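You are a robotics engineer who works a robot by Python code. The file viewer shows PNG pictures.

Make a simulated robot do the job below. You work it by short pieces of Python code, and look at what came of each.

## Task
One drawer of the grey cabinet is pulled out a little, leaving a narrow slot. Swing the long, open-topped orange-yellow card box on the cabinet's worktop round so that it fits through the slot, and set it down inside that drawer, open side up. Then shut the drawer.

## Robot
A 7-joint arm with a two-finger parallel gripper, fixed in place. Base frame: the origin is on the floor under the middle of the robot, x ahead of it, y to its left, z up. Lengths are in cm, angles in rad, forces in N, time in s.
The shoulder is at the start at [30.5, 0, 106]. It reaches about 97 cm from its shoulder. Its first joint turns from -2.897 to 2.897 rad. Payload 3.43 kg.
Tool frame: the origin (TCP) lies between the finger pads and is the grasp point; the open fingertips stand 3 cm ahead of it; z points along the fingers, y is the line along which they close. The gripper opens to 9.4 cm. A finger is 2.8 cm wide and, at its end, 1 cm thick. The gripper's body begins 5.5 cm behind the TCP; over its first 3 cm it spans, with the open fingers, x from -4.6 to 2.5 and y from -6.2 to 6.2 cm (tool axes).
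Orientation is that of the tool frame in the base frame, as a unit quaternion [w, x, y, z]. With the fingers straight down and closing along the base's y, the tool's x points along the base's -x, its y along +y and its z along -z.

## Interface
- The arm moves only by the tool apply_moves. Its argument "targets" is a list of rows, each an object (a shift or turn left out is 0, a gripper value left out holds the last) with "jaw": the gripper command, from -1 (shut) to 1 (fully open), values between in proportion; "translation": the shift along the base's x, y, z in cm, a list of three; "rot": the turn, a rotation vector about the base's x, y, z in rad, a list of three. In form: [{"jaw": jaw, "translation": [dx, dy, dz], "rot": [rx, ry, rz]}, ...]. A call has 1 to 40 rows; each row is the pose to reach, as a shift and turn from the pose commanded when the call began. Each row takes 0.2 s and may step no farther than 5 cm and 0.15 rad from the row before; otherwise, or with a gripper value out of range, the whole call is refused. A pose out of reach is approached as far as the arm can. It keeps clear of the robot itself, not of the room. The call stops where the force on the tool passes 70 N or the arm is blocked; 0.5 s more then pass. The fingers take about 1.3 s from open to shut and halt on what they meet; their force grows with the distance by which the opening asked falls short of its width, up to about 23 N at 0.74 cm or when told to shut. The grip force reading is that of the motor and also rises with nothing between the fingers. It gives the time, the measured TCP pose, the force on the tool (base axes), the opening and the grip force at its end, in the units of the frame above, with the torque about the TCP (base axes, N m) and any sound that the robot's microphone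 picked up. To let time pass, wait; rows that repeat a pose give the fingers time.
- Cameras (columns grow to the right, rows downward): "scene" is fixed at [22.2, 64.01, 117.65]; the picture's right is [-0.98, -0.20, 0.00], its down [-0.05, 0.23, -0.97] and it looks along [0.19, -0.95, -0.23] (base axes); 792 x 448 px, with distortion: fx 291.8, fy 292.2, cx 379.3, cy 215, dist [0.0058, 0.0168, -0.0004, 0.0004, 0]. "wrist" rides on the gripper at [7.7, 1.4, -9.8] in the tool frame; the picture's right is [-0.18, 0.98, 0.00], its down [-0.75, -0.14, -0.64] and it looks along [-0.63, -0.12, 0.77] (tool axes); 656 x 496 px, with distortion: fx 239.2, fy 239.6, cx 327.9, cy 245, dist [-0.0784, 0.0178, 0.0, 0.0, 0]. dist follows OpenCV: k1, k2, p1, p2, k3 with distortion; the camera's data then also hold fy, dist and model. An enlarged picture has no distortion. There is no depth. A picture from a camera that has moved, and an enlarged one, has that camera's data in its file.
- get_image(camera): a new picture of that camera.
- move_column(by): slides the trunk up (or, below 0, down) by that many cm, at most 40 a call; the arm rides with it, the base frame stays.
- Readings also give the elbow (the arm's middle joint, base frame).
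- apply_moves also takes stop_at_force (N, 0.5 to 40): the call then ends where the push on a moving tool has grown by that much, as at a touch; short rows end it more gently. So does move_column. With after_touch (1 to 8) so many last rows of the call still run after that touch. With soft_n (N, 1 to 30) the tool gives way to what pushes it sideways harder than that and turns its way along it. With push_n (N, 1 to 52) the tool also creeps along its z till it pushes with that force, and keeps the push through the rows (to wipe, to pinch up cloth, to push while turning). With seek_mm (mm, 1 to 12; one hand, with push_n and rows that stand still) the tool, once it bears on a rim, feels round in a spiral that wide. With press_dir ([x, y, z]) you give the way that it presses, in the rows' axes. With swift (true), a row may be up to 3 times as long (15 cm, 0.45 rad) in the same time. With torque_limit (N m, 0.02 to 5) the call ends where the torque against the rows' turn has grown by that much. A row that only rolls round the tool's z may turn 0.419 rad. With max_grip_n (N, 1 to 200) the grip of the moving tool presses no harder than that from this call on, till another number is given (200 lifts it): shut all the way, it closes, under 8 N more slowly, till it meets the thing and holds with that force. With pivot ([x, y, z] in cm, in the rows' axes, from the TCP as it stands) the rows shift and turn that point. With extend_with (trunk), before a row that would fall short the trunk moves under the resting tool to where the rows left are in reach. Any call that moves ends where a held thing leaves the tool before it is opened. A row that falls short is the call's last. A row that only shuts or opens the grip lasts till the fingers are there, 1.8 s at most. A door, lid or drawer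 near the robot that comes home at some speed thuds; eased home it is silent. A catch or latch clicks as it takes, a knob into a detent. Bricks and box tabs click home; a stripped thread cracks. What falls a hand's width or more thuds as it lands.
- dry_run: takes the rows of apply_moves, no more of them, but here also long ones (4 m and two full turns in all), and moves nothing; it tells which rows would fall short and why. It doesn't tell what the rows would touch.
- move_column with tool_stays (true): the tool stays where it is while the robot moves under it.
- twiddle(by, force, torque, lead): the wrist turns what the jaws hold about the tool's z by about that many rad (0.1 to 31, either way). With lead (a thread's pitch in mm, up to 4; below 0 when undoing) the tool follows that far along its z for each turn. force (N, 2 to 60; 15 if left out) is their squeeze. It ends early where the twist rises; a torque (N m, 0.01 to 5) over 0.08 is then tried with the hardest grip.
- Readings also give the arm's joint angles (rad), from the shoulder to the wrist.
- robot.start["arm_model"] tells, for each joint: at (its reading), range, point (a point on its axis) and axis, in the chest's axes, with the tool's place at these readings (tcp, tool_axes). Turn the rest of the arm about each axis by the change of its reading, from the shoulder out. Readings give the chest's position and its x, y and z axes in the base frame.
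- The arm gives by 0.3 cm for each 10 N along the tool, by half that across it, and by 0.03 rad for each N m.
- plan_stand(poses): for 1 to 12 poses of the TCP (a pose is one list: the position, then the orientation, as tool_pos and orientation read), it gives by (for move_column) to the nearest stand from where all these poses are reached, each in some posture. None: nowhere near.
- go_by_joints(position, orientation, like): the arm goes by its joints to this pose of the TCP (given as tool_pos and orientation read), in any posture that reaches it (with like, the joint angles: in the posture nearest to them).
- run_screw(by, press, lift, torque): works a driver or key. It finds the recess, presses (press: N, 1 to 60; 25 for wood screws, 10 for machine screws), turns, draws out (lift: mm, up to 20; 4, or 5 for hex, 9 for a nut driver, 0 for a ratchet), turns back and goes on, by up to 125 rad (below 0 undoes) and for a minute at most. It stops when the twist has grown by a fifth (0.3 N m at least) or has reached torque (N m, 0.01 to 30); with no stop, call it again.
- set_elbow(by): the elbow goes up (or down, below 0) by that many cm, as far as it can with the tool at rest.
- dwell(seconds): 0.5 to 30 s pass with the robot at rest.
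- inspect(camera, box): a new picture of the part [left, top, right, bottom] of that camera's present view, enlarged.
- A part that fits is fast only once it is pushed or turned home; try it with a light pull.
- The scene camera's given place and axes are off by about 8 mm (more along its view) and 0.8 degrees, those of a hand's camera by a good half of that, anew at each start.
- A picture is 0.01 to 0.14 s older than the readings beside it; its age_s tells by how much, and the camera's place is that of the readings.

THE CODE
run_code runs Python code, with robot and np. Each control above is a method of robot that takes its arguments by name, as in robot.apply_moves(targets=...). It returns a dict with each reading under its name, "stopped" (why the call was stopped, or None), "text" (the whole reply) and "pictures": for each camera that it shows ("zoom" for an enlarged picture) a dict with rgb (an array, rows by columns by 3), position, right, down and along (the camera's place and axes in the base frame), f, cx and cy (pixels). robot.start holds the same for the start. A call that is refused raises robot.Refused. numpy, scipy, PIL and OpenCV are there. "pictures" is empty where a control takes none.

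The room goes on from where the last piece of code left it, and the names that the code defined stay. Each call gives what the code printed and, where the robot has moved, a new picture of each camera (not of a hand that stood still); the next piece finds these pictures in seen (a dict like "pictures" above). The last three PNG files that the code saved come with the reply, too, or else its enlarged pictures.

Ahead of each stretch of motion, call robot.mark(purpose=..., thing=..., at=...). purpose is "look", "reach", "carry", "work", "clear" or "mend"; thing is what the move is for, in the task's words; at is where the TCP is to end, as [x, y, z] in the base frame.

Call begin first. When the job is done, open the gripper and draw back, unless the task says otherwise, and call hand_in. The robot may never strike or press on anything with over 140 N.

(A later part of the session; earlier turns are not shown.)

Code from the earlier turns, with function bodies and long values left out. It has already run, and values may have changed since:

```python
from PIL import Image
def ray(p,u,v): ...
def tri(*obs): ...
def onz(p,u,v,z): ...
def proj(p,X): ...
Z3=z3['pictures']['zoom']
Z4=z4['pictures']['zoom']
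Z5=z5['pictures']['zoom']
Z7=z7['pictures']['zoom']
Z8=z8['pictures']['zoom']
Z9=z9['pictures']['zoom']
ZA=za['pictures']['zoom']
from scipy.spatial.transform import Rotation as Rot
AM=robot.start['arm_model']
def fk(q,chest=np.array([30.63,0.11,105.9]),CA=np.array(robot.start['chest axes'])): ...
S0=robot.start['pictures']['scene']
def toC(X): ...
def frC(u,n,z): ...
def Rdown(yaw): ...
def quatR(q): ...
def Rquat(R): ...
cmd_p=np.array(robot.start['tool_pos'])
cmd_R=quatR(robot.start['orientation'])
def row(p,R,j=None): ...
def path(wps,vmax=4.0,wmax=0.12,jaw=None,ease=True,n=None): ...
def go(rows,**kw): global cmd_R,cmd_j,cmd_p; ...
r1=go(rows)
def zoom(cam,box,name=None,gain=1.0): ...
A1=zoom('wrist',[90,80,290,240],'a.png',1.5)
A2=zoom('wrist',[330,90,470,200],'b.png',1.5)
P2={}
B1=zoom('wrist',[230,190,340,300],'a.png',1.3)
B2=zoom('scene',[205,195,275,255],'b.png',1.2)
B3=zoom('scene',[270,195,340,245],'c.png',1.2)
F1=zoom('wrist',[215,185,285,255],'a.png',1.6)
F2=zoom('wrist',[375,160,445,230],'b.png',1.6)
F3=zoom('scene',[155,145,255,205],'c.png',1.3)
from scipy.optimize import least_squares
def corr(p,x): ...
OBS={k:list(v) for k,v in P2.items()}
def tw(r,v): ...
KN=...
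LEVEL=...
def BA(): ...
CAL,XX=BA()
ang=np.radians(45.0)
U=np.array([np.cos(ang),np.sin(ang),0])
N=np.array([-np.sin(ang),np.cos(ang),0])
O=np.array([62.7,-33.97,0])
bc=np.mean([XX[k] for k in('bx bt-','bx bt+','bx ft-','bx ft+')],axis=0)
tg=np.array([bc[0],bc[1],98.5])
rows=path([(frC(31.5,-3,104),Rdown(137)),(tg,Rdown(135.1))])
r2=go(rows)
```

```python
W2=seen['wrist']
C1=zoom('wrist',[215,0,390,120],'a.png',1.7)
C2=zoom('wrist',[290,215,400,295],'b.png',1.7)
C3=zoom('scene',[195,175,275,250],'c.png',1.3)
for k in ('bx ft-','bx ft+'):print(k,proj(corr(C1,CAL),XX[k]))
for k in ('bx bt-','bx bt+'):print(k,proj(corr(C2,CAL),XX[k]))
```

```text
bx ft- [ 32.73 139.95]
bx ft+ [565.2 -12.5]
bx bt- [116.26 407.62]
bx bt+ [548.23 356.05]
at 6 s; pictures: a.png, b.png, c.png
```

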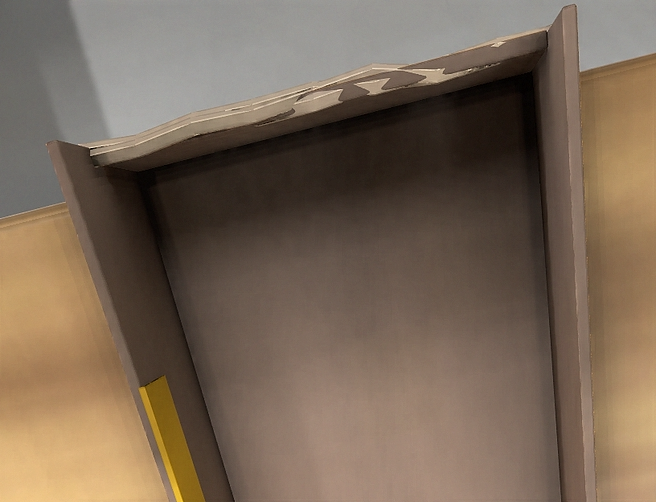

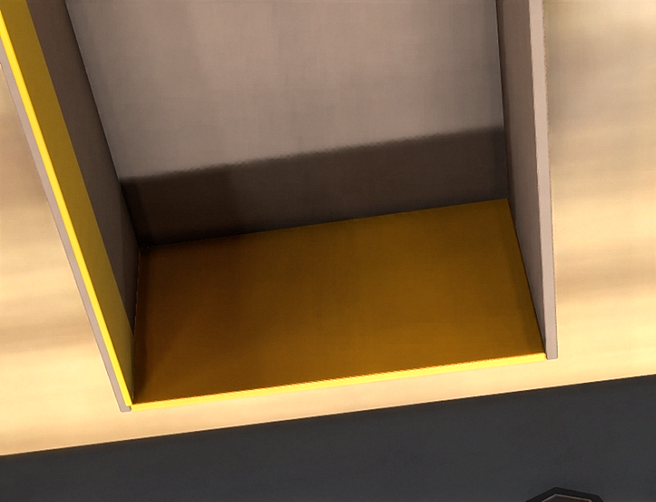

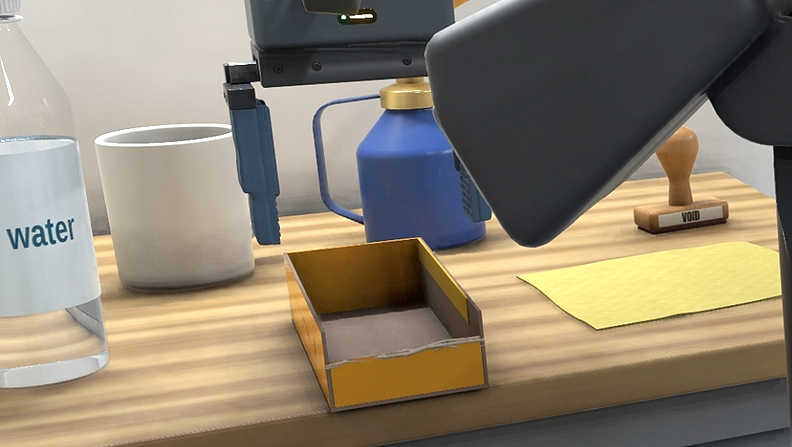

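```python
OBS['bx ft-'].append((C1,47,142));OBS['bx ft+'].append((C1,576,4))
OBS['bx bt-'].append((C2,121,412));OBS['bx bt+'].append((C2,558,358))
KN+= [(C3,281,244,r2,1,1),(C3,477,221,r2,1,-1)]
CAL,XX=BA()
bc=np.mean([XX[k] for k in('bx bt-','bx bt+','bx ft-','bx ft+')],axis=0)
ax=(XX['bx ft-']+XX['bx ft+']-XX['bx bt-']-XX['bx bt+'])/2
print(bc,toC(bc),np.degrees(np.arctan2(ax[1],ax[0])),np.linalg.norm(ax))
print(quatR(r2['orientation']).as_matrix())
```

```text
cost 8.088287340551862 154 scene [-0.55  0.31 -0.48] [-0.08 -0.21 -0.33] wrist [ 0.24 -0.07 -0.33] [-0.31  0.24 -0.1 ] [1.39 4.77]
dr top outer +         [98.36 28.5  57.44] [69.38 18.96 57.44]
dr top inner +         [99.58 27.38 57.43] [69.46 17.3  57.43]
dr top outer seam +    [95.83 25.97 57.45] [65.81 18.96 57.45]
dr bot seam +          [95.92 26.12 43.89] [65.98 19.   43.89]
dr bot -               [ 49.4  -20.64  43.66] [ 0.02 18.83 43.66]
dr bot seam -          [ 51.83 -18.06  43.9 ] [ 3.56 18.93 43.9 ]
d2 bot -               [ 62.81 -33.97  57.87] [ 0.08 -0.08 57.87]
d2 bot seam -          [ 65.28 -31.48  57.94] [ 3.58 -0.07 57.94]
spot                   [69.66 -1.38 57.47] [27.96 18.12 57.47]
dr top outer -         [ 49.41 -20.49  57.43] [ 0.13 18.93 57.43]
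dr top inner -         [ 50.55 -21.81  57.38] [ 0.   17.19 57.38]
d2 bot +               [111.69  15.09  57.88] [69.33  0.05 57.88]
bx fb-                 [ 80.1  -13.12  88.36] [27.04  2.44 88.36]
bx fb+                 [85.2  -7.77 88.37] [34.44  2.61 88.37]
bx bt-                 [ 94.07 -27.06  92.54] [ 27.07 -17.3   92.54]
bx bt+                 [ 99.32 -21.76  92.54] [ 34.53 -17.26  92.54]
bx ft-                 [ 79.92 -12.94  92.56] [27.05  2.7  92.56]
bx ft+                 [85.18 -7.67 92.55] [34.49  2.71 92.55]
top corner -           [ 60.32 -33.07  88.34] [-1.05  2.32 88.34]
top corner bot -       [ 60.29 -33.04  86.2 ] [-1.05  2.36 86.2 ]
[ 89.62 -17.36  92.55] [30.78 -7.29 92.55] 135.08838507419043 19.98195977022486
[[-0.71  0.7   0.  ]
 [ 0.7   0.71 -0.  ]
 [-0.    0.   -1.  ]]
at 6 s; pictures: none, as the robot has not moved
```

```python
tg=np.array([89.85,-17.3,92.2])
rows=path([(tg,Rdown(135.2))],vmax=2.5)
rows.append(dict(rows[-1],jaw=-1.0))
robot.mark(purpose='reach',thing='orange-yellow card box',at=list(tg))
r3=go(rows,max_grip_n=8)
```

```text
t: 9.8
tool_pos: [89.75, -17.51, 92.42]
orientation: [-0.001, 0.38, 0.925, 0.001]
wrist_force: [-0.4, -0.4, -0.2]
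moment: [-0.01, 0.02, -0.01]
gripper_width: 7.84
grip_force: 6.8
joint angles: [0.974, 1.686, -1.531, 1.461, -1.459, 1.621, -1.869]
elbow: [56.0, -31.11, 110.75]
joints allow a turn about the tool's z of: [4.887, -1.047]
trunk travel left (down, up): [-17.5, 31.5]
chest position: [30.66, -0.13, 106.0]
chest axes: [[1.0, 0.0, -0.0016], [0.0, 1.0, 0.0005], [0.0016, -0.0005, 1.0]]
cmd [ 89.85 -17.3   92.2 ] C [30.77 -7.49 92.42] elbowC [ -2.72   6.76 110.75]
at 10 s; pictures: scene, wrist
```

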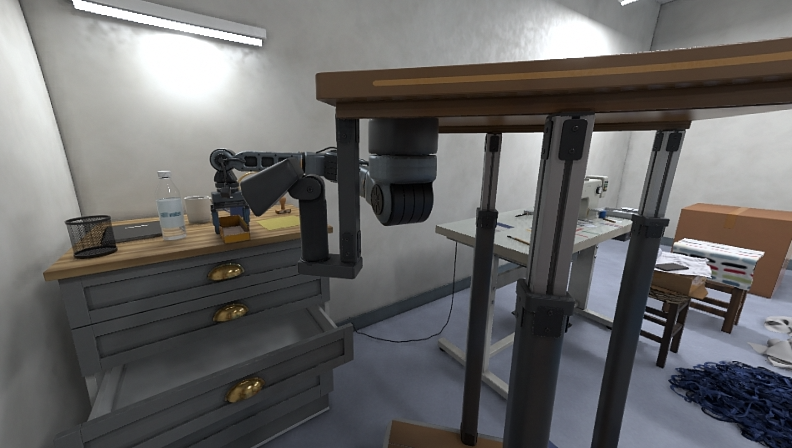

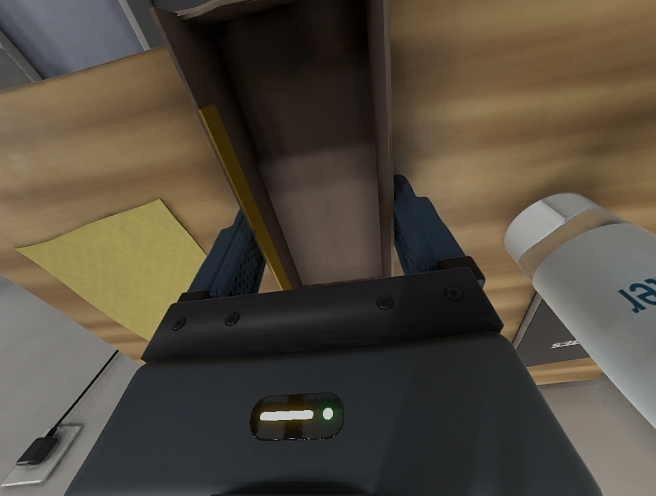

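```python
D1=zoom('wrist',[190,130,460,310],'a.png',2.0)
D2=zoom('scene',[200,190,270,250],'b.png',1.3)
g=robot.get_image(camera='wrist');print(g['text'])
```

```text
taken
at 10 s; pictures: a.png, b.png
```

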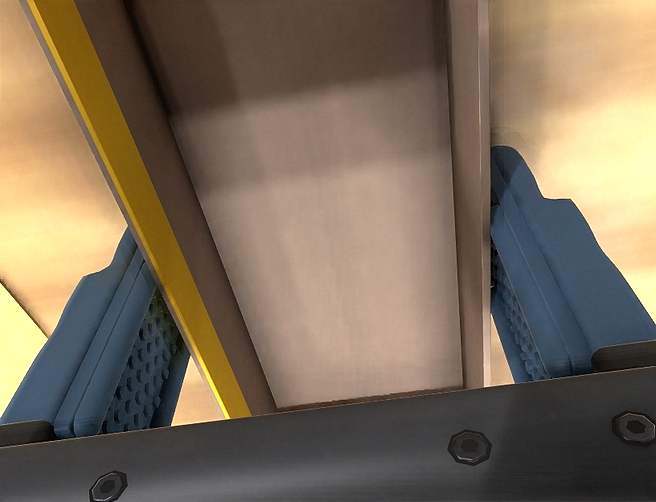

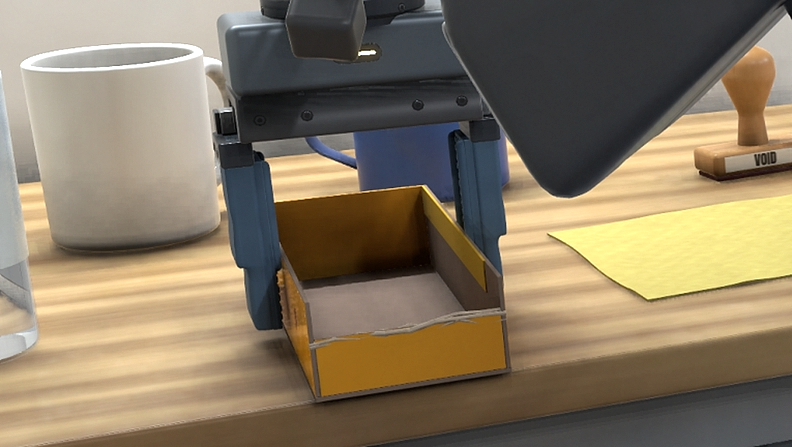

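```python
RNG=np.array(AM['range'])
def ikstep(q,p,R,chest=np.array([30.66,-0.13,106.0])):
    q=np.array(q,float)
    for it in range(30):
        t,T,_=fk(q,chest);e=np.r_[(p-t)/100,(R*Rot.from_matrix(T).inv()).as_rotvec()]
        if np.linalg.norm(e)<1e-5:break
        J=np.zeros((6,7))
        for i in range(7):
            dq=q.copy();dq[i]+=1e-5;t2,T2,_=fk(dq,chest)
            J[:,i]=np.r_[(t2-t)/100,(Rot.from_matrix(T2)*Rot.from_matrix(T).inv()).as_rotvec()]/1e-5
        q+=np.linalg.pinv(J)@e
    return q
def sim(q,p0,R0,rows):
    out=[]
    for r in rows:
        q=ikstep(q,p0+np.array(r['translation']),Rot.from_rotvec(r['rot'])*R0);out.append(q)
    return out
def lin(p0,R0,p1,R1,n=15):
    rv=(R1*R0.inv()).as_rotvec();return [{'translation':(np.array(p1)-p0)*k/n,'rot':rv*k/n} for k in range(1,n+1)]
for a,b in((robot.start,r1),(r1,r2),(r2,r3)):
    p0=np.array(a['tool_pos']);R0=quatR(a['orientation'])
    print(sim(a['joint angles'],p0,R0,lin(p0,R0,b['tool_pos'],quatR(b['orientation'])))[-1],np.array(b['joint angles']))
def clear(q):
    t,T,pts=fk(q,np.array([30.66,-0.13,106.0]));e=toC(pts[3]);w=toC(pts[5])
    L=np.array([e+(w-e)*s for s in np.linspace(0,1,60)])
    def dbox(lo,hi): return np.linalg.norm(np.maximum(0,np.maximum(np.array(lo)-L,L-np.array(hi))),axis=1).min()
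    return e,dbox([-1,-45,86.2],[70.5,2.35,88.4]),dbox([0,-45,0],[69.4,0,86]),min(dbox([30,0,z-2],[39.5,3,z+2]) for z in(65,79))
for uu in(48,52):
    wps=[(frC(30.8,-6.5,96),Rdown(135.2)),(frC(34,4,97.5),Rdown(112)),(frC(uu-4,11,94),Rdown(62)),(frC(uu,11,84),Rdown(45)),(frC(uu,10.5,70),Rdown(45)),(frC(uu,8.5,61),Rdown(45)),(frC(uu,8.5,50),Rdown(45))]
    rows=path(wps,vmax=3.5)
    print(uu,len(rows),robot.dry_run(targets=rows)['text'])
    for r,q in list(zip(rows,sim(r3['joint angles'],cmd_p,cmd_R,rows)))[::2]:
        c=clear(q);print(toC(cmd_p+r['translation']),q,c[0],np.array(c[1:]))
```

```text
[ 0.6   1.65 -0.97  1.91 -1.27  2.11 -1.24] [ 0.74  1.89 -1.16  1.91 -1.13  1.83 -1.36]
[ 0.96  1.68 -1.37  1.44 -1.49  1.78 -1.86] [ 0.97  1.76 -1.47  1.44 -1.4   1.7  -1.88]
[ 0.97  1.68 -1.53  1.45 -1.46  1.62 -1.87] [ 0.97  1.69 -1.53  1.46 -1.46  1.62 -1.87]
48 29 every row is in reach
[30.91 -7.28 93.37] [ 0.96  1.7  -1.53  1.45 -1.45  1.63 -1.86] [ -2.13   6.63 111.31] [23.31 26.09 33.14]
[30.92 -4.99 96.57] [ 0.98  1.74 -1.49  1.52 -1.41  1.66 -1.78] [ -2.74   6.97 113.2 ] [25.28 28.14 35.86]
[32.75  1.81 97.41] [ 0.98  1.77 -1.47  1.7  -1.36  1.64 -1.34] [ -2.62   7.23 114.59] [26.69 29.59 36.49]
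[35.49  5.42 97.43] [ 0.92  1.8  -1.49  1.74 -1.33  1.61 -1.  ] [ -0.31   7.29 115.5 ] [27.55 30.39 36.59]
[38.18  7.63 96.96] [ 0.85  1.81 -1.51  1.74 -1.32  1.58 -0.71] [  2.27   7.41 116.01] [28.07 30.91 36.39]
[40.71  9.33 96.05] [ 0.79  1.82 -1.55  1.73 -1.32  1.55 -0.45] [  4.82   7.62 116.2 ] [28.29 31.14 35.92]
[43.03 10.58 94.73] [ 0.73  1.82 -1.59  1.7  -1.33  1.52 -0.2 ] [  7.21   7.87 116.02] [28.06 31.02 35.08]
[45.49 11.24 91.82] [ 0.66  1.8  -1.65  1.66 -1.35  1.48  0.02] [  9.78   8.08 114.83] [25.52 28.63 32.63]
[47.92 11.03 84.88] [ 0.59  1.71 -1.74  1.59 -1.43  1.4   0.19] [ 12.56   8.14 111.06] [19.08 22.31 26.54]
[48.07 10.85 78.56] [ 0.57  1.63 -1.82  1.57 -1.51  1.33  0.19] [ 13.24   8.06 107.47] [13.64 16.98 20.96]
[48.01 10.62 72.11] [ 0.56  1.54 -1.88  1.51 -1.58  1.26  0.18] [ 13.9    8.32 103.69] [ 9.29 12.52 15.51]
[48.    9.53 65.84] [ 0.53  1.45 -1.94  1.41 -1.64  1.19  0.13] [14.7   9.04 99.84] [ 7.11  9.55 10.39]
[48.    8.5  59.59] [ 0.49  1.35 -1.98  1.27 -1.67  1.12  0.06] [15.79 10.34 95.91] [6.82 8.51 6.6 ]
[48.    8.5  53.22] [ 0.44  1.25 -2.    1.12 -1.7   1.05  0.  ] [17.22 12.37 91.85] [8.62 8.51 6.52]
[48.   8.5 50. ] [ 0.4   1.19 -2.01  1.02 -1.7   1.02 -0.05] [18.11 13.78 89.74] [10.09  8.51  7.06]
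52 29 every row is in reach
[30.91 -7.28 93.37] [ 0.96  1.7  -1.53  1.45 -1.45  1.63 -1.86] [ -2.13   6.63 111.31] [23.31 26.09 33.14]
[30.9  -5.01 96.57] [ 0.98  1.74 -1.49  1.52 -1.41  1.66 -1.78] [ -2.76   6.98 113.19] [25.28 28.14 35.86]
[32.66  1.72 97.41] [ 0.98  1.77 -1.47  1.7  -1.36  1.64 -1.34] [ -2.69   7.24 114.58] [26.68 29.58 36.5 ]
[35.8   5.58 97.43] [ 0.91  1.8  -1.49  1.74 -1.33  1.61 -0.99] [ -0.02   7.29 115.51] [27.56 30.4  36.58]
[39.52  7.95 96.96] [ 0.82  1.81 -1.52  1.72 -1.32  1.58 -0.7 ] [  3.62   7.47 116.  ] [28.07 30.91 36.36]
[43.33  9.64 96.05] [ 0.72  1.82 -1.56  1.66 -1.32  1.56 -0.44] [  7.44   7.92 116.05] [28.2  31.07 35.86]
[46.73 10.71 94.73] [ 0.63  1.81 -1.6   1.59 -1.33  1.53 -0.22] [ 10.87   8.54 115.65] [27.95 30.86 35.07]
[49.62 11.16 91.82] [ 0.56  1.78 -1.66  1.53 -1.35  1.49 -0.01] [ 13.8    9.08 114.27] [25.5  28.59 32.74]
[51.93 11.03 84.88] [ 0.49  1.7  -1.75  1.45 -1.42  1.41  0.15] [ 16.39   9.42 110.48] [19.08 22.31 27.  ]
[52.07 10.85 78.56] [ 0.47  1.61 -1.81  1.43 -1.49  1.34  0.15] [ 17.03   9.44 106.91] [13.64 16.98 21.72]
[52.01 10.62 72.11] [ 0.46  1.53 -1.87  1.37 -1.56  1.27  0.14] [ 17.67   9.83 103.16] [ 9.29 12.52 16.54]
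[52.    9.53 65.84] [ 0.43  1.43 -1.91  1.26 -1.6   1.2   0.08] [18.51 10.75 99.31] [ 7.19  9.55 11.72]
[52.    8.5  59.59] [ 0.38  1.34 -1.94  1.11 -1.63  1.14  0.  ] [19.69 12.35 95.35] [7.46 8.51 8.1 ]
[52.    8.5  53.22] [ 0.32  1.23 -1.96  0.94 -1.64  1.07 -0.08] [21.28 14.87 91.24] [10.05  8.51  7.93]
[52.   8.5 50. ] [ 0.27  1.17 -1.95  0.81 -1.63  1.03 -0.14] [22.36 16.72 89.08] [11.98  8.51  8.65]
at 10 s; pictures: scene, wrist
```

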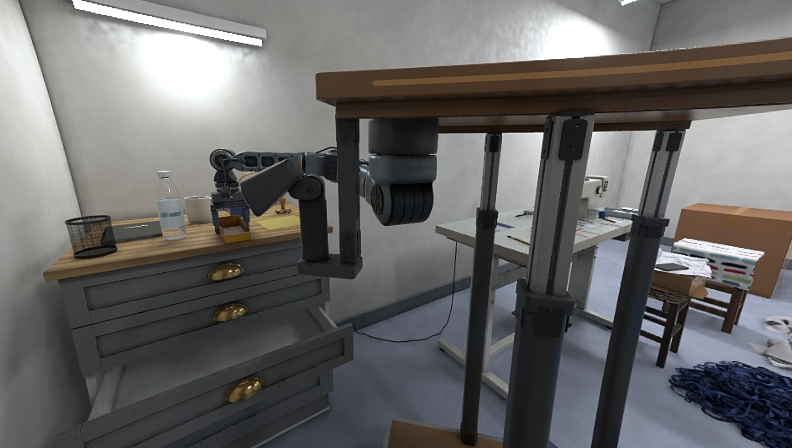

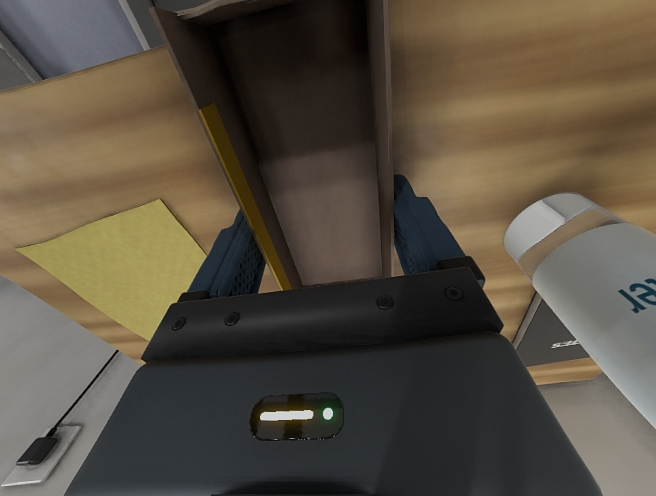

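```python
uu=50
tg=frC(uu,10.8,71)
wps=[(frC(30.8,-6.6,96),Rdown(135.2)),(frC(34,4,97.3),Rdown(112)),(frC(uu-4,11,94),Rdown(62)),(frC(uu,11.2,84),Rdown(45)),(tg,Rdown(45))]
rows=path(wps,vmax=3.6,wmax=0.13)
print(len(rows),robot.dry_run(targets=rows)['text'])
robot.mark(purpose='carry',thing='orange-yellow card box',at=list(tg))
r4=go(rows)
print(clear(r4['joint angles']))
```

```text
23 every row is in reach
t: 15.4
tool_pos: [90.02, 8.77, 71.25]
orientation: [-0.002, 0.923, 0.385, -0.001]
wrist_force: [-1.0, -0.8, 0.1]
moment: [0.01, 0.02, 0.0]
gripper_width: 7.83
grip_force: 6.2
joint angles: [0.515, 1.536, -1.895, 1.464, -1.569, 1.244, 0.162]
elbow: [67.29, -16.31, 103.68]
joints allow a turn about the tool's z of: [2.793, -3.142]
trunk travel left (down, up): [-17.5, 31.5]
chest position: [30.67, -0.08, 105.99]
chest axes: [[1.0, 0.0, -0.0017], [0.0, 1.0, 0.0], [0.0017, 0.0, 1.0]]
cmd [90.42  9.02 71.  ] C [49.54 10.9  71.25] elbowC [ 15.73   9.24 103.68]
(array([ 15.41,   8.87, 103.49]), np.float64(9.155343121956529), np.float64(12.33165329068319), np.float64(15.527099518870683))
at 15 s; pictures: scene, wrist
```

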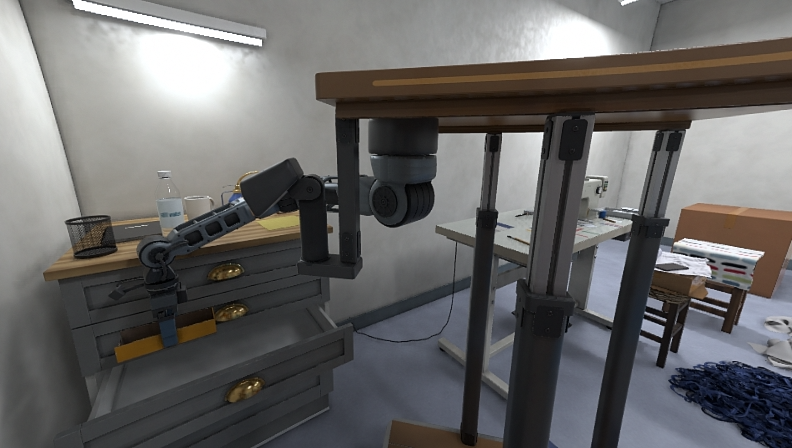

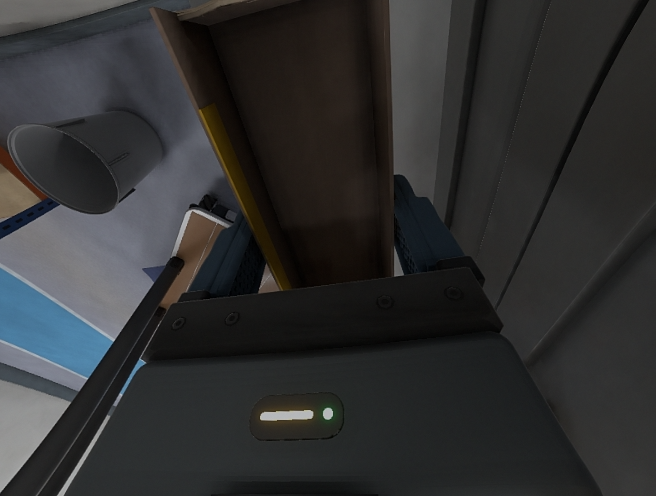

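```python
def line_uz(*obs):
    # line along N: each pixel ray gives a constraint in the (u,z) plane
    A=[];b=[]
    for p,u,v in obs:
        o,d=ray(corr(p,CAL),u,v);o=toC(o);d=np.array([d@U,d[2]]);d/=np.linalg.norm(d);nn=np.array([-d[1],d[0]])
        A.append(nn);b.append(nn@[o[0],o[2]])
    x=np.linalg.lstsq(np.array(A),np.array(b),rcond=None)[0];return x,np.array(A)@x-b
print('floor -',line_uz((Z5,312,125),(Z5,392,232),(A1,382,109),(A1,422,305),(Z9,336,224),(Z9,307,440)))
print('side top inner -',line_uz((Z5,352,111),(Z5,440,217),(A1,340,103),(A1,386,304),(Z9,265,200),(Z9,247,412)))
print('floor +',line_uz((Z8,445,78),(Z8,397,275),(A2,384,208),(A2,331,372),(Z7,289,293),(Z7,158,476)))
print('side top inner +',line_uz((Z8,395,90),(Z8,328,300),(A2,433,215),(A2,375,378),(Z7,322,308),(Z7,185,488)))
for z in(55,55.5,56,57.4): print(z,toC(onz(corr(A1,CAL),340,103,z)),toC(onz(corr(A1,CAL),324,93,z)),toC(onz(corr(A2,CAL),433,215,z)))
E1=zoom('scene',[90,270,260,410],'a.png',1.8)
Image.fromarray(np.clip(A1['rgb'][40:200,280:656].astype(float)*2,0,255).astype(np.uint8)).resize((1128,480),Image.BICUBIC).save('b.png')
```

```text
floor - (array([ 5.48, 49.43]), array([ 0.05, -0.03, -0.02,  0.03, -0.02, -0.  ]))
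side top inner - (array([ 4.64, 55.14]), array([ 0.  ,  0.  , -0.09,  0.1 ,  0.03, -0.04]))
floor + (array([65.81, 44.79]), array([ 0.05,  0.05,  0.02, -0.08,  0.07, -0.11]))
side top inner + (array([65.51, 53.79]), array([ 0.2 , -0.05, -0.01, -0.08, -0.05, -0.  ]))
55 [ 4.67 16.03 55.  ] [ 3.57 16.62 55.  ] [65.02 15.98 55.  ]
55.5 [ 4.92 16.14 55.5 ] [ 3.83 16.73 55.5 ] [64.8  16.09 55.5 ]
56 [ 5.18 16.25 56.  ] [ 4.09 16.83 56.  ] [64.59 16.2  56.  ]
57.4 [ 5.88 16.56 57.4 ] [ 4.81 17.13 57.4 ] [64.   16.51 57.4 ]
at 15 s; pictures: a.png, b.png
```

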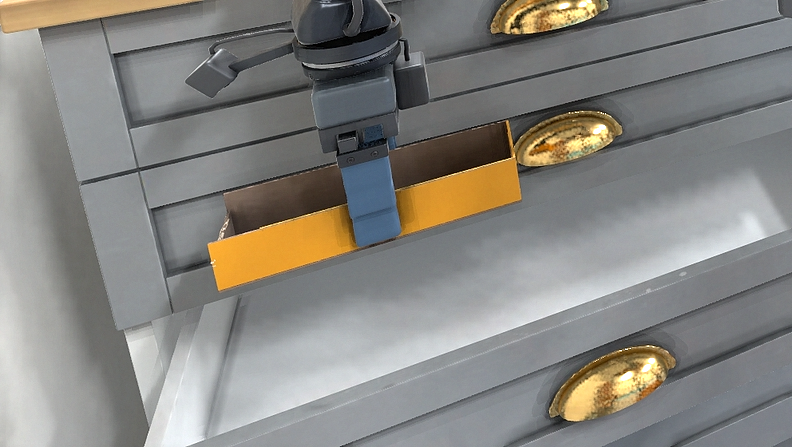

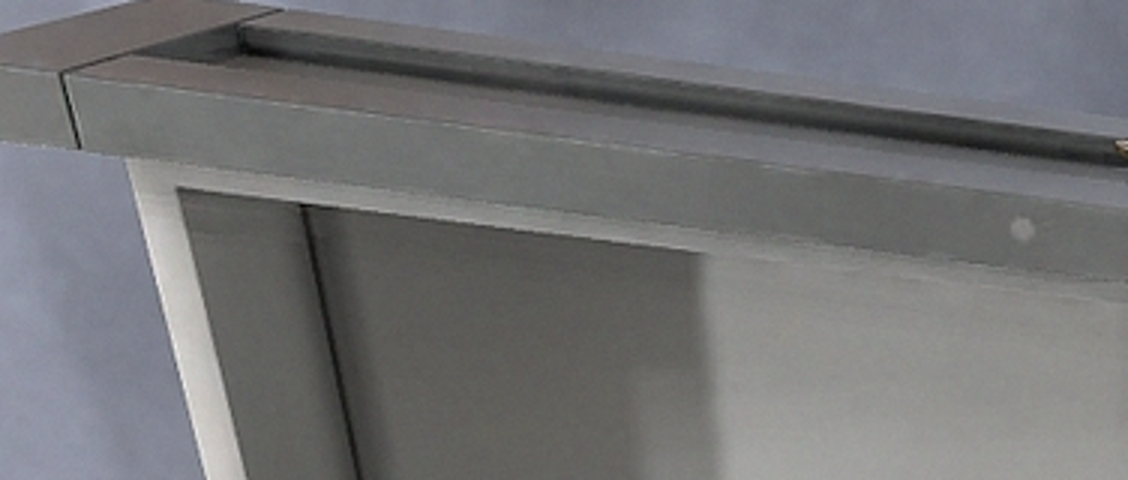

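```python
def onu(p,u,v,uu):
    o,d=ray(corr(p,CAL),u,v);return toC(o+d*(uu-(o-O)@U)/(d@U))
zs=[onu(Z5,350,177,4.65)[2],onu(A1,402,207,4.65)[2],onu(Z9,321,335,4.65)[2],onu(Z8,421,176,64.9)[2],onu(A2,357,290,64.9)[2]]
print(np.array(zs))
zf=float(np.median(zs));print('floor',zf)
assert 45.5<zf<49.5
tg=frC(50,8.3,zf+4.06)
robot.mark(purpose='carry',thing='orange-yellow card box',at=list(tg))
rows=path([(frC(50,9.4,62.5),Rdown(45)),(frC(50,8.3,zf+4.06+1.6),Rdown(45))],vmax=3.0)
print(len(rows),robot.dry_run(targets=rows)['text'])
r5=go(rows)
if not r5['stopped']:
    rows=[{'translation':[0,0,-0.25*k]} for k in range(1,15)]
    r6=go(rows,stop_at_force=2.5)
```

```text
[47.75 47.6  47.77 47.37 47.18]
floor 47.599468560607804
9 every row is in reach
t: 17.6
tool_pos: [91.76, 7.15, 53.47]
orientation: [-0.002, 0.923, 0.386, -0.001]
wrist_force: [0.3, 0.3, -1.0]
moment: [-0.01, -0.01, -0.04]
gripper_width: 7.83
grip_force: 6.4
joint angles: [0.396, 1.258, -2.0, 1.065, -1.655, 1.054, -0.033]
elbow: [66.59, -11.29, 92.22]
joints allow a turn about the tool's z of: [2.967, -2.967]
trunk travel left (down, up): [-17.5, 31.5]
chest position: [30.81, -0.07, 105.83]
chest axes: [[1.0, 0.0, -0.0018], [0.0, 1.0, -0.0001], [0.0018, 0.0001, 1.0]]
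cmd [92.19  7.25 53.26] C [49.62  8.53 53.47] elbowC [18.79 13.29 92.22]
t: 20.5
tool_pos: [91.88, 7.1, 50.81]
orientation: [-0.001, 0.924, 0.382, -0.002]
wrist_force: [-0.9, 0.4, -0.6]
moment: [0.01, 0.0, -0.01]
gripper_width: 7.83
grip_force: 6.6
joint angles: [0.365, 1.213, -2.002, 0.979, -1.653, 1.026, -0.068]
elbow: [66.27, -9.91, 90.52]
joints allow a turn about the tool's z of: [3.142, -2.793]
trunk travel left (down, up): [-17.6, 31.4]
chest position: [30.8, -0.07, 105.82]
chest axes: [[1.0, 0.0, -0.0017], [0.0, 1.0, -0.0001], [0.0017, 0.0001, 1.0]]
stopped in row 12: the force on the tool changed by as much as was asked; the commanded pose now lies on the row's line, as far along as the tool got
cmd [91.88  7.1  50.81] C [49.67  8.41 50.81] elbowC [19.54 14.49 90.52]
at 21 s; pictures: scene, wrist
```

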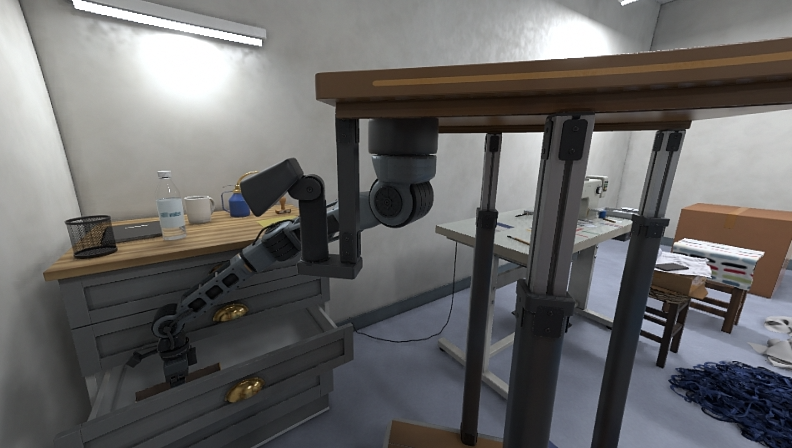

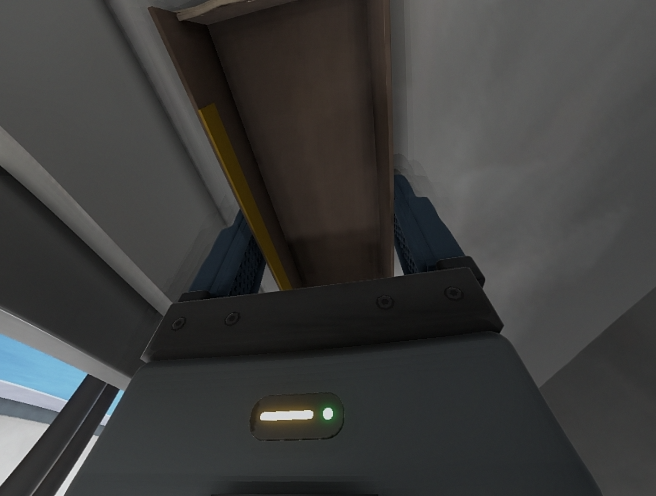

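```python
def Rt(th): # lean the fingers toward the cabinet by th degrees
    R=Rot.from_rotvec(U*np.radians(-th))*Rdown(45)
    if R.apply([0,0,1])@N>1e-6: R=Rot.from_rotvec(U*np.radians(th))*Rdown(45)
    return R
print(Rt(50).apply([0,0,1])@N)
tg=frC(49.6,10,64)
rows=[{'translation':[0,0,0],'rot':[0,0,0],'jaw':1.0}]
cmd_j=1.0
rows+=path([(frC(49.7,8.45,56.5),Rt(0),1),(tg,Rt(6),1)],vmax=3.3)
later=[(frC(48,21,65),Rt(32)),(frC(46.5,25.5,59),Rt(46)),(frC(46,23.5,52.3),Rt(50)),(frC(46,12,52.3),Rt(50)),(frC(46,1.5,52.3),Rt(50)),(frC(46,12,60),Rt(50))]
print(len(rows),robot.dry_run(targets=rows+[row(*a) for a in later])['text'])
q=np.array(r6['joint angles']);p0,R0=cmd_p,cmd_R
for p,R in [(tg,Rt(6))]+later:
    q=sim(q,p0,R0,lin(p0,R0,p,R,6))[-1];p0,R0=p,R;c=clear(q);print(toC(p),q,c[0],np.array(c[1:]))
robot.mark(purpose='clear',thing='orange-yellow card box',at=list(tg))
r7=go(rows)
```

```text
-0.7660444431189781
9 every row is in reach
[49.6 10.  64. ] [ 0.46  1.46 -2.01  1.39 -1.72  1.14  0.23] [ 17.32  10.06 100.03] [ 9.18 11.83 11.45]
[48. 21. 65.] [ 0.24  1.54 -2.18  1.76 -2.12  1.41  0.93] [ 24.54  13.82 102.77] [18.11 21.46 22.53]
[46.5 25.5 59. ] [ 0.05  1.41 -2.31  1.69 -2.27  1.6   1.16] [29.56 19.33 97.05] [19.06 22.27 22.87]
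[46.  23.5 52.3] [ 0.01  1.29 -2.39  1.5  -2.35  1.55  1.17] [29.64 21.57 92.17] [19.58 22.43 21.67]
[46.  12.  52.3] [ 0.13  1.34 -2.46  1.39 -2.39  1.35  1.04] [26.43 17.56 93.86] [16.16 19.18 18.04]
[46.   1.5 52.3] [ 0.21  1.34 -2.49  1.19 -2.39  1.15  0.89] [24.09 15.65 93.92] [13.58 16.06 13.34]
[46. 12. 60.] [ 0.18  1.49 -2.42  1.59 -2.33  1.43  1.04] [ 25.84  15.17 100.16] [16.58 19.72 19.11]
t: 23.2
tool_pos: [90.8, 8.13, 64.05]
orientation: [0.049, 0.923, 0.382, 0.024]
wrist_force: [0.3, 0.0, 0.7]
moment: [0.01, 0.0, -0.02]
gripper_width: 9.39
grip_force: 0.0
joint angles: [0.466, 1.468, -2.009, 1.408, -1.726, 1.14, 0.241]
elbow: [67.45, -14.84, 100.37]
joints allow a turn about the tool's z of: [2.793, -3.142]
trunk travel left (down, up): [-17.6, 31.4]
chest position: [30.8, -0.08, 105.82]
chest axes: [[1.0, 0.0, -0.0017], [0.0, 1.0, -0.0001], [0.0017, 0.0001, 1.0]]
cmd [90.7   8.17 64.  ] C [49.64  9.9  64.05] elbowC [ 16.89  10.17 100.37]
at 23 s; pictures: scene, wrist
```

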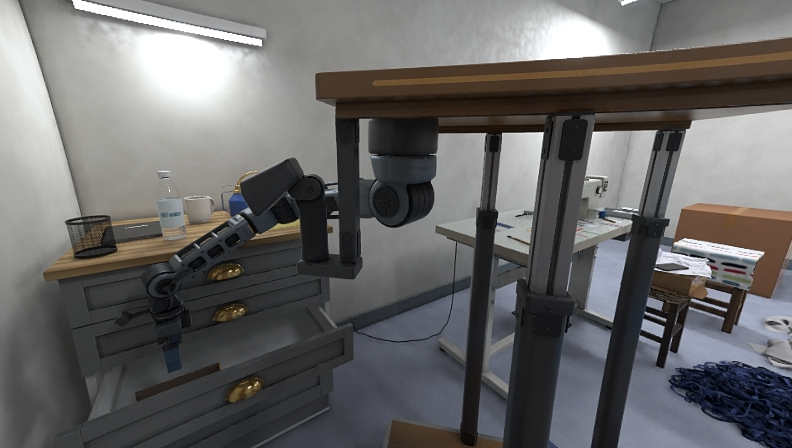

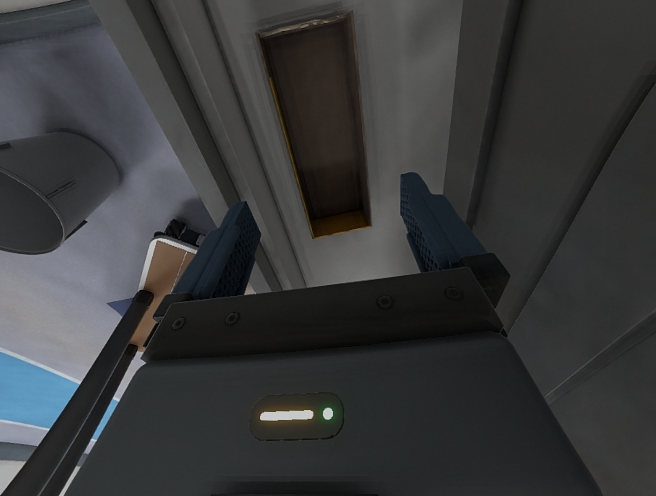

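```python
tg=frC(46,23.3,52.4)
rows=path([(frC(48,20,65),Rt(26),-0.3),(frC(46.5,25.3,59.5),Rt(40),-1),(tg,Rt(45),-1)],vmax=3.3,wmax=0.11)
print(len(rows),robot.dry_run(targets=rows+[row(frC(46,1,52.4),Rt(45))])['text'])
robot.mark(purpose='reach',thing='drawer',at=list(tg))
r8=go(rows)
G1=zoom('scene',[130,310,300,448],'a.png',1.8)
```

```text
11 every row is in reach
t: 26.1
tool_pos: [78.78, 14.99, 52.32]
orientation: [0.355, 0.854, 0.352, 0.146]
wrist_force: [-0.5, 0.0, -0.5]
moment: [0.02, 0.04, 0.01]
gripper_width: 5.48
grip_force: 0.0
joint angles: [0.063, 1.309, -2.368, 1.546, -2.34, 1.492, 1.141]
elbow: [68.92, 0.18, 92.89]
joints allow a turn about the tool's z of: [2.269, -4.189]
trunk travel left (down, up): [-17.6, 31.4]
chest position: [30.79, -0.04, 105.83]
chest axes: [[1.0, -0.0001, -0.0016], [0.0001, 1.0, -0.0004], [0.0016, 0.0004, 1.0]]
cmd [78.75 15.03 52.4 ] C [45.99 23.25 52.32] elbowC [28.55 19.75 92.89]
at 26 s; pictures: scene, wrist, a.png
```

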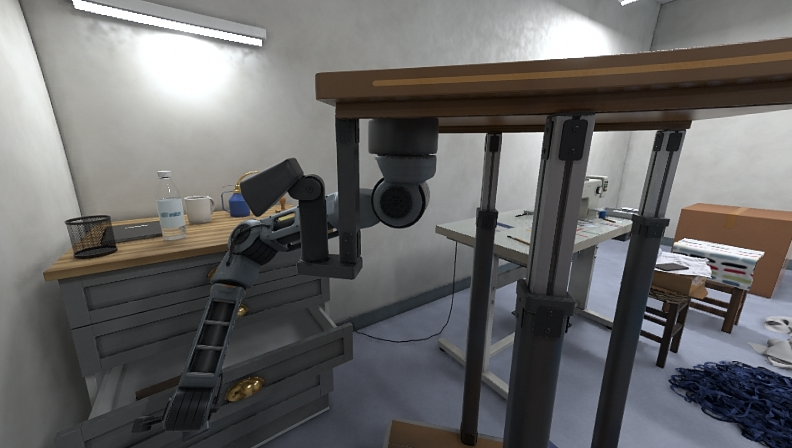

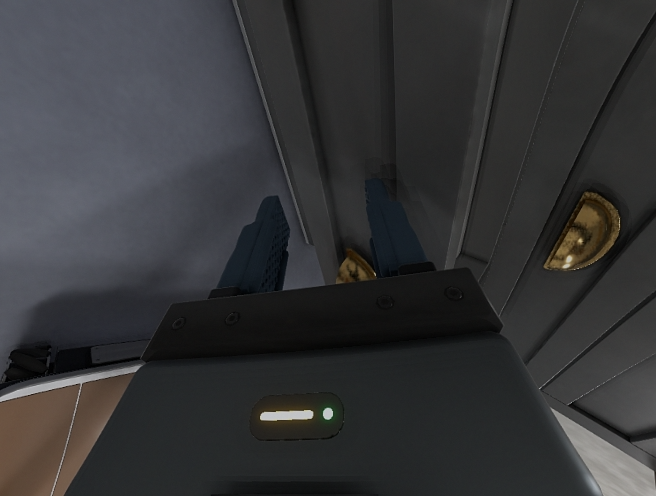

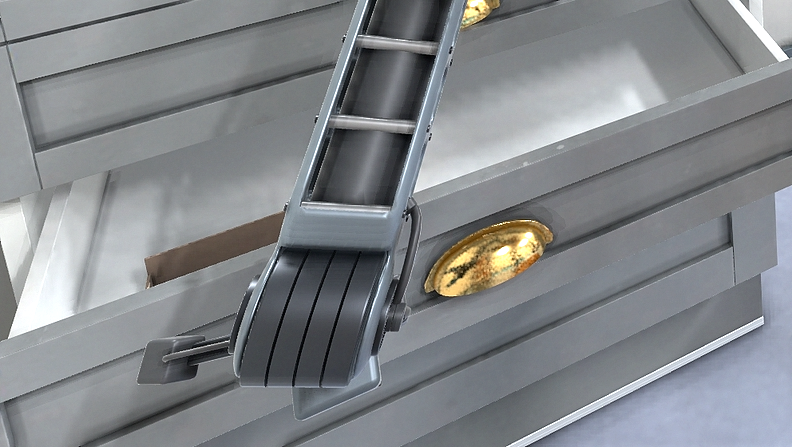

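```python
steps=np.array([.15,.25,.35,.5,.7,.9,1.1,1.4,1.7,1.8,1.8,1.8,1.8,1.7,1.4,1.0,.6,.3]);steps*=19.3/steps.sum()
rows=[{'translation':[float(a) for a in -N*d],'rot':[0,0,0],'jaw':-1.0} for d in np.cumsum(steps)]
robot.mark(purpose='work',thing='drawer',at=list(frC(46,2.1,52.4)))
r9=go(rows,max_grip_n=200)
print('push along n',np.array(r9['wrist_force'])@N)
G2=zoom('scene',[270,260,350,380],'a.png',1.8)
G3=zoom('scene',[50,300,190,440],'b.png',1.8)
```

```text
t: 30.4
tool_pos: [92.57, 1.41, 52.47]
orientation: [0.355, 0.852, 0.356, 0.146]
wrist_force: [0.4, -0.5, -0.4]
moment: [0.0, 0.0, -0.02]
gripper_width: 0.0
grip_force: 17.0
joint angles: [0.309, 1.304, -2.334, 1.278, -2.454, 1.22, 0.784]
elbow: [67.6, -9.03, 93.02]
joints allow a turn about the tool's z of: [2.443, -3.84]
trunk travel left (down, up): [-17.6, 31.4]
chest position: [30.57, 0.02, 106.0]
chest axes: [[1.0, -0.0001, -0.0017], [0.0001, 1.0, -0.0001], [0.0017, 0.0001, 1.0]]
cmd [92.4   1.39 52.4 ] C [46.14  3.9  52.47] elbowC [21.1  14.17 93.02]
push along n -0.6363961030678928
at 31 s; pictures: scene, wrist, a.png, b.png
```

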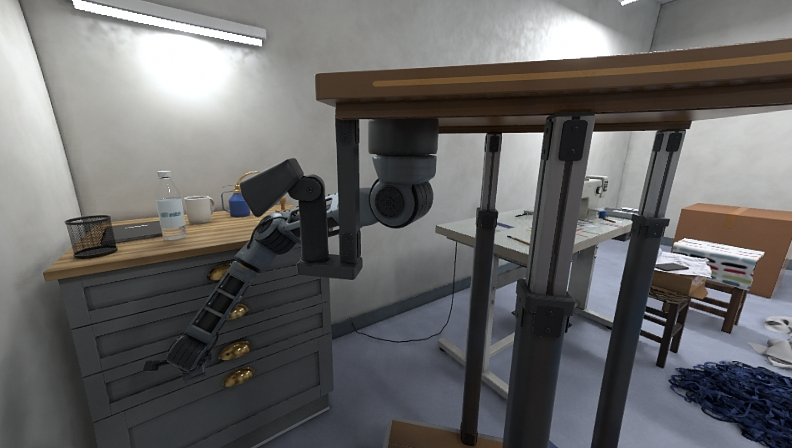

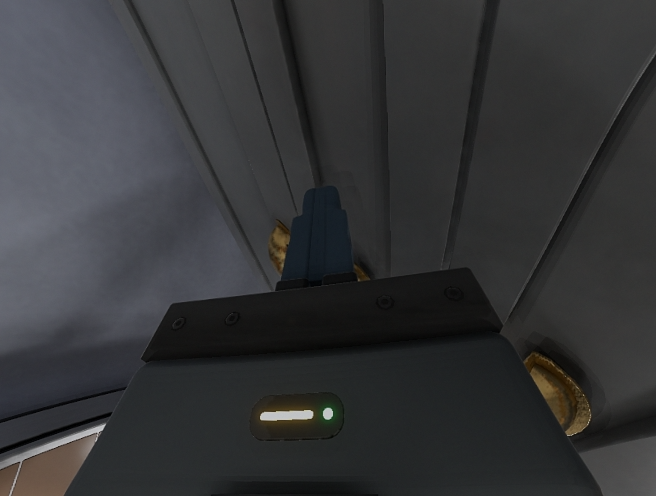

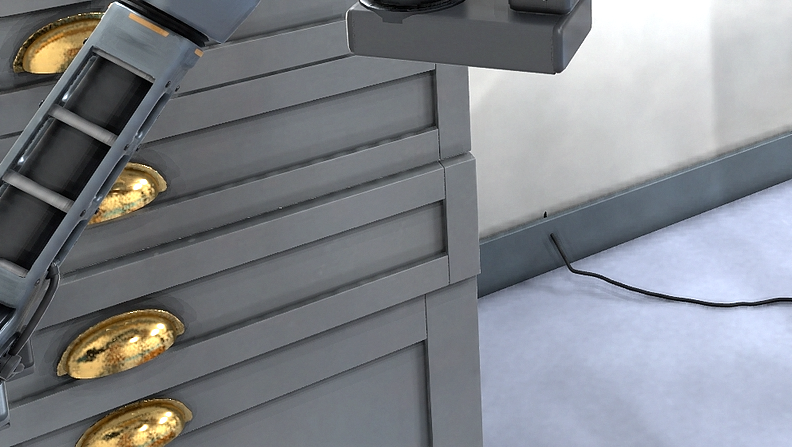

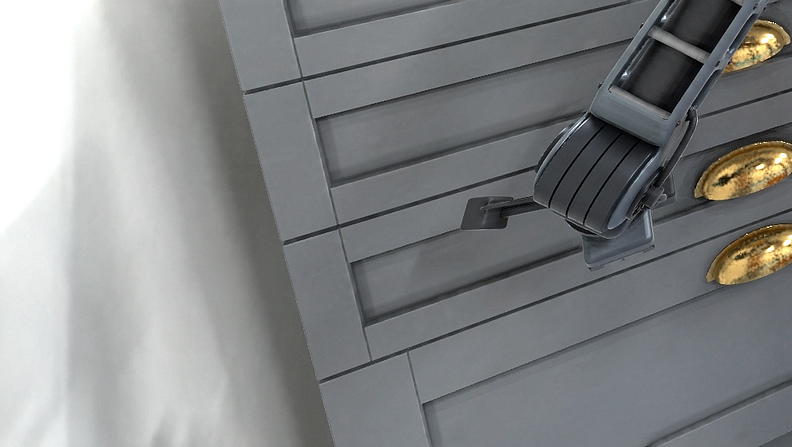

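```python
rows=[{'translation':[float(a) for a in -N*0.25*k],'rot':[0,0,0]} for k in range(1,13)]
robot.mark(purpose='work',thing='drawer',at=list(frC(46,2.5,52.4)))
r10=go(rows,stop_at_force=14)
print('push along n',np.array(r10['wrist_force'])@N)
G4=zoom('scene',[295,285,345,355],'a.png',1.8)
G5=zoom('scene',[60,350,130,435],'b.png',1.8)
```

```text
t: 33.2
tool_pos: [93.35, 0.58, 52.39]
orientation: [0.354, 0.853, 0.355, 0.146]
wrist_force: [-1.5, 1.4, -0.4]
moment: [0.01, 0.0, -0.04]
gripper_width: 0.0
grip_force: 17.5
joint angles: [0.314, 1.304, -2.332, 1.25, -2.447, 1.196, 0.759]
elbow: [67.72, -9.12, 92.86]
joints allow a turn about the tool's z of: [2.618, -3.84]
trunk travel left (down, up): [-17.5, 31.5]
chest position: [30.58, 0.02, 105.99]
chest axes: [[1.0, -0.0002, -0.0017], [0.0002, 1.0, -0.0002], [0.0017, 0.0002, 1.0]]
stopped in row 10: the force on the tool changed by as much as was asked; the commanded pose now lies on the row's line, as far along as the tool got
cmd [93.35  0.58 52.39] C [46.1   2.76 52.39] elbowC [21.12 14.02 92.86]
push along n 2.0506096654409878
at 33 s; pictures: scene, wrist, a.png, b.png
```

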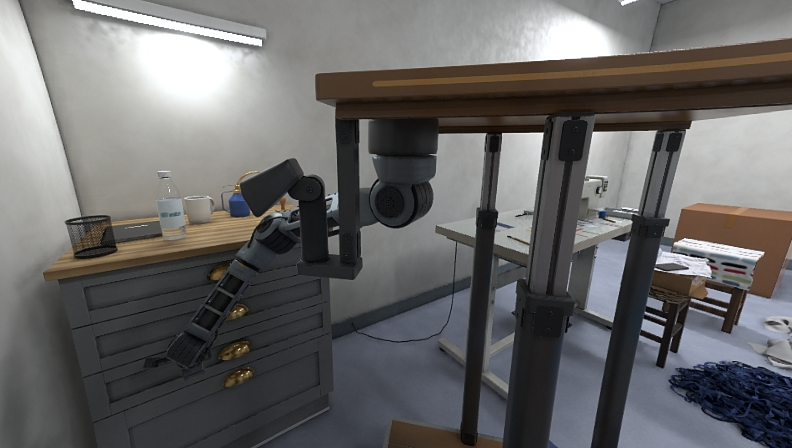

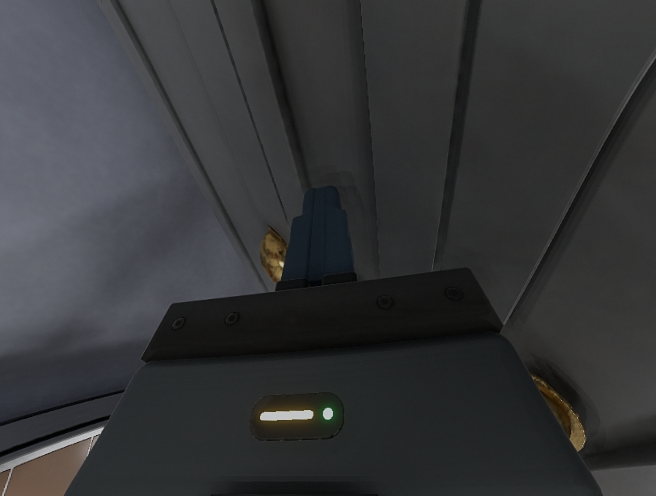

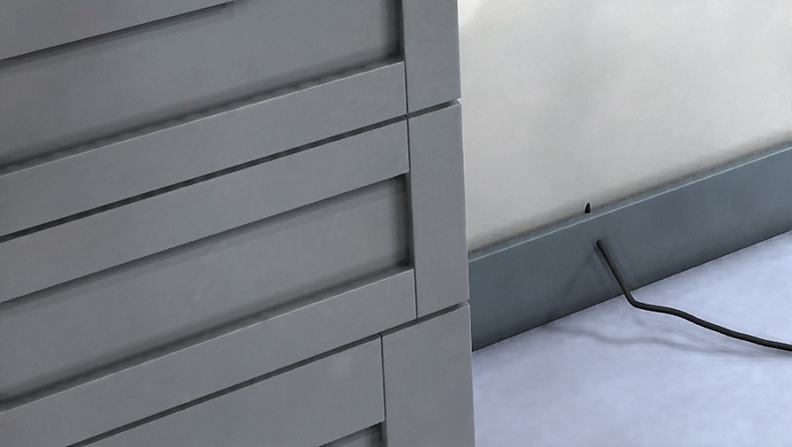

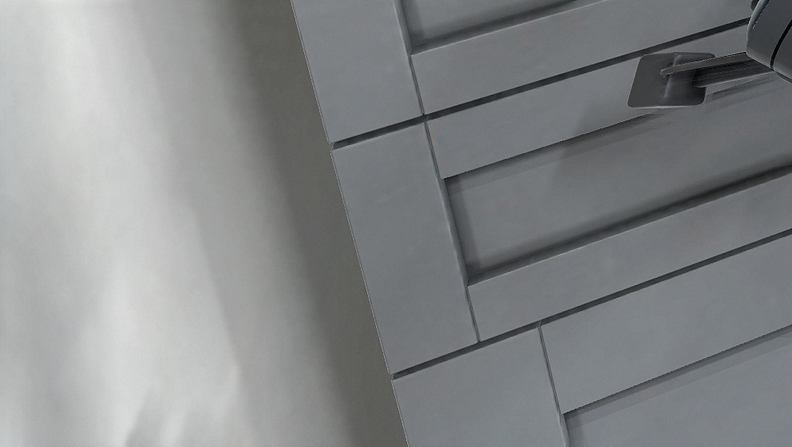

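```python
tg=frC(46,19,60)
rows=path([(frC(46.1,8,54),Rt(45),-1),(tg,Rt(45),1)],vmax=2.6)
print(len(rows),robot.dry_run(targets=rows)['text'])
robot.mark(purpose='clear',thing='drawer',at=list(tg))
r11=go(rows)
H1=zoom('scene',[40,160,350,448],'a.png',1.5)
H2=zoom('scene',[295,285,345,355],'b.png',1.8)
H3=zoom('scene',[30,150,330,330],'c.png',1.0)
```

```text
10 every row is in reach
t: 35.8
tool_pos: [81.88, 11.87, 60.06]
orientation: [0.353, 0.854, 0.353, 0.147]
wrist_force: [0.2, 0.9, 0.3]
moment: [0.0, -0.03, 0.01]
gripper_width: 9.41
grip_force: 0.1
joint angles: [0.244, 1.391, -2.236, 1.703, -2.384, 1.59, 0.998]
elbow: [69.21, -6.56, 96.44]
joints allow a turn about the tool's z of: [2.443, -4.189]
trunk travel left (down, up): [-17.5, 31.5]
chest position: [30.57, 0.04, 106.0]
chest axes: [[1.0, 0.0, -0.0017], [0.0, 1.0, -0.0003], [0.0017, 0.0003, 1.0]]
cmd [81.79 11.99 60.  ] C [45.98 18.85 60.06] elbowC [23.99 14.78 96.44]
at 36 s; pictures: scene, wrist, a.png, b.png, c.png
```

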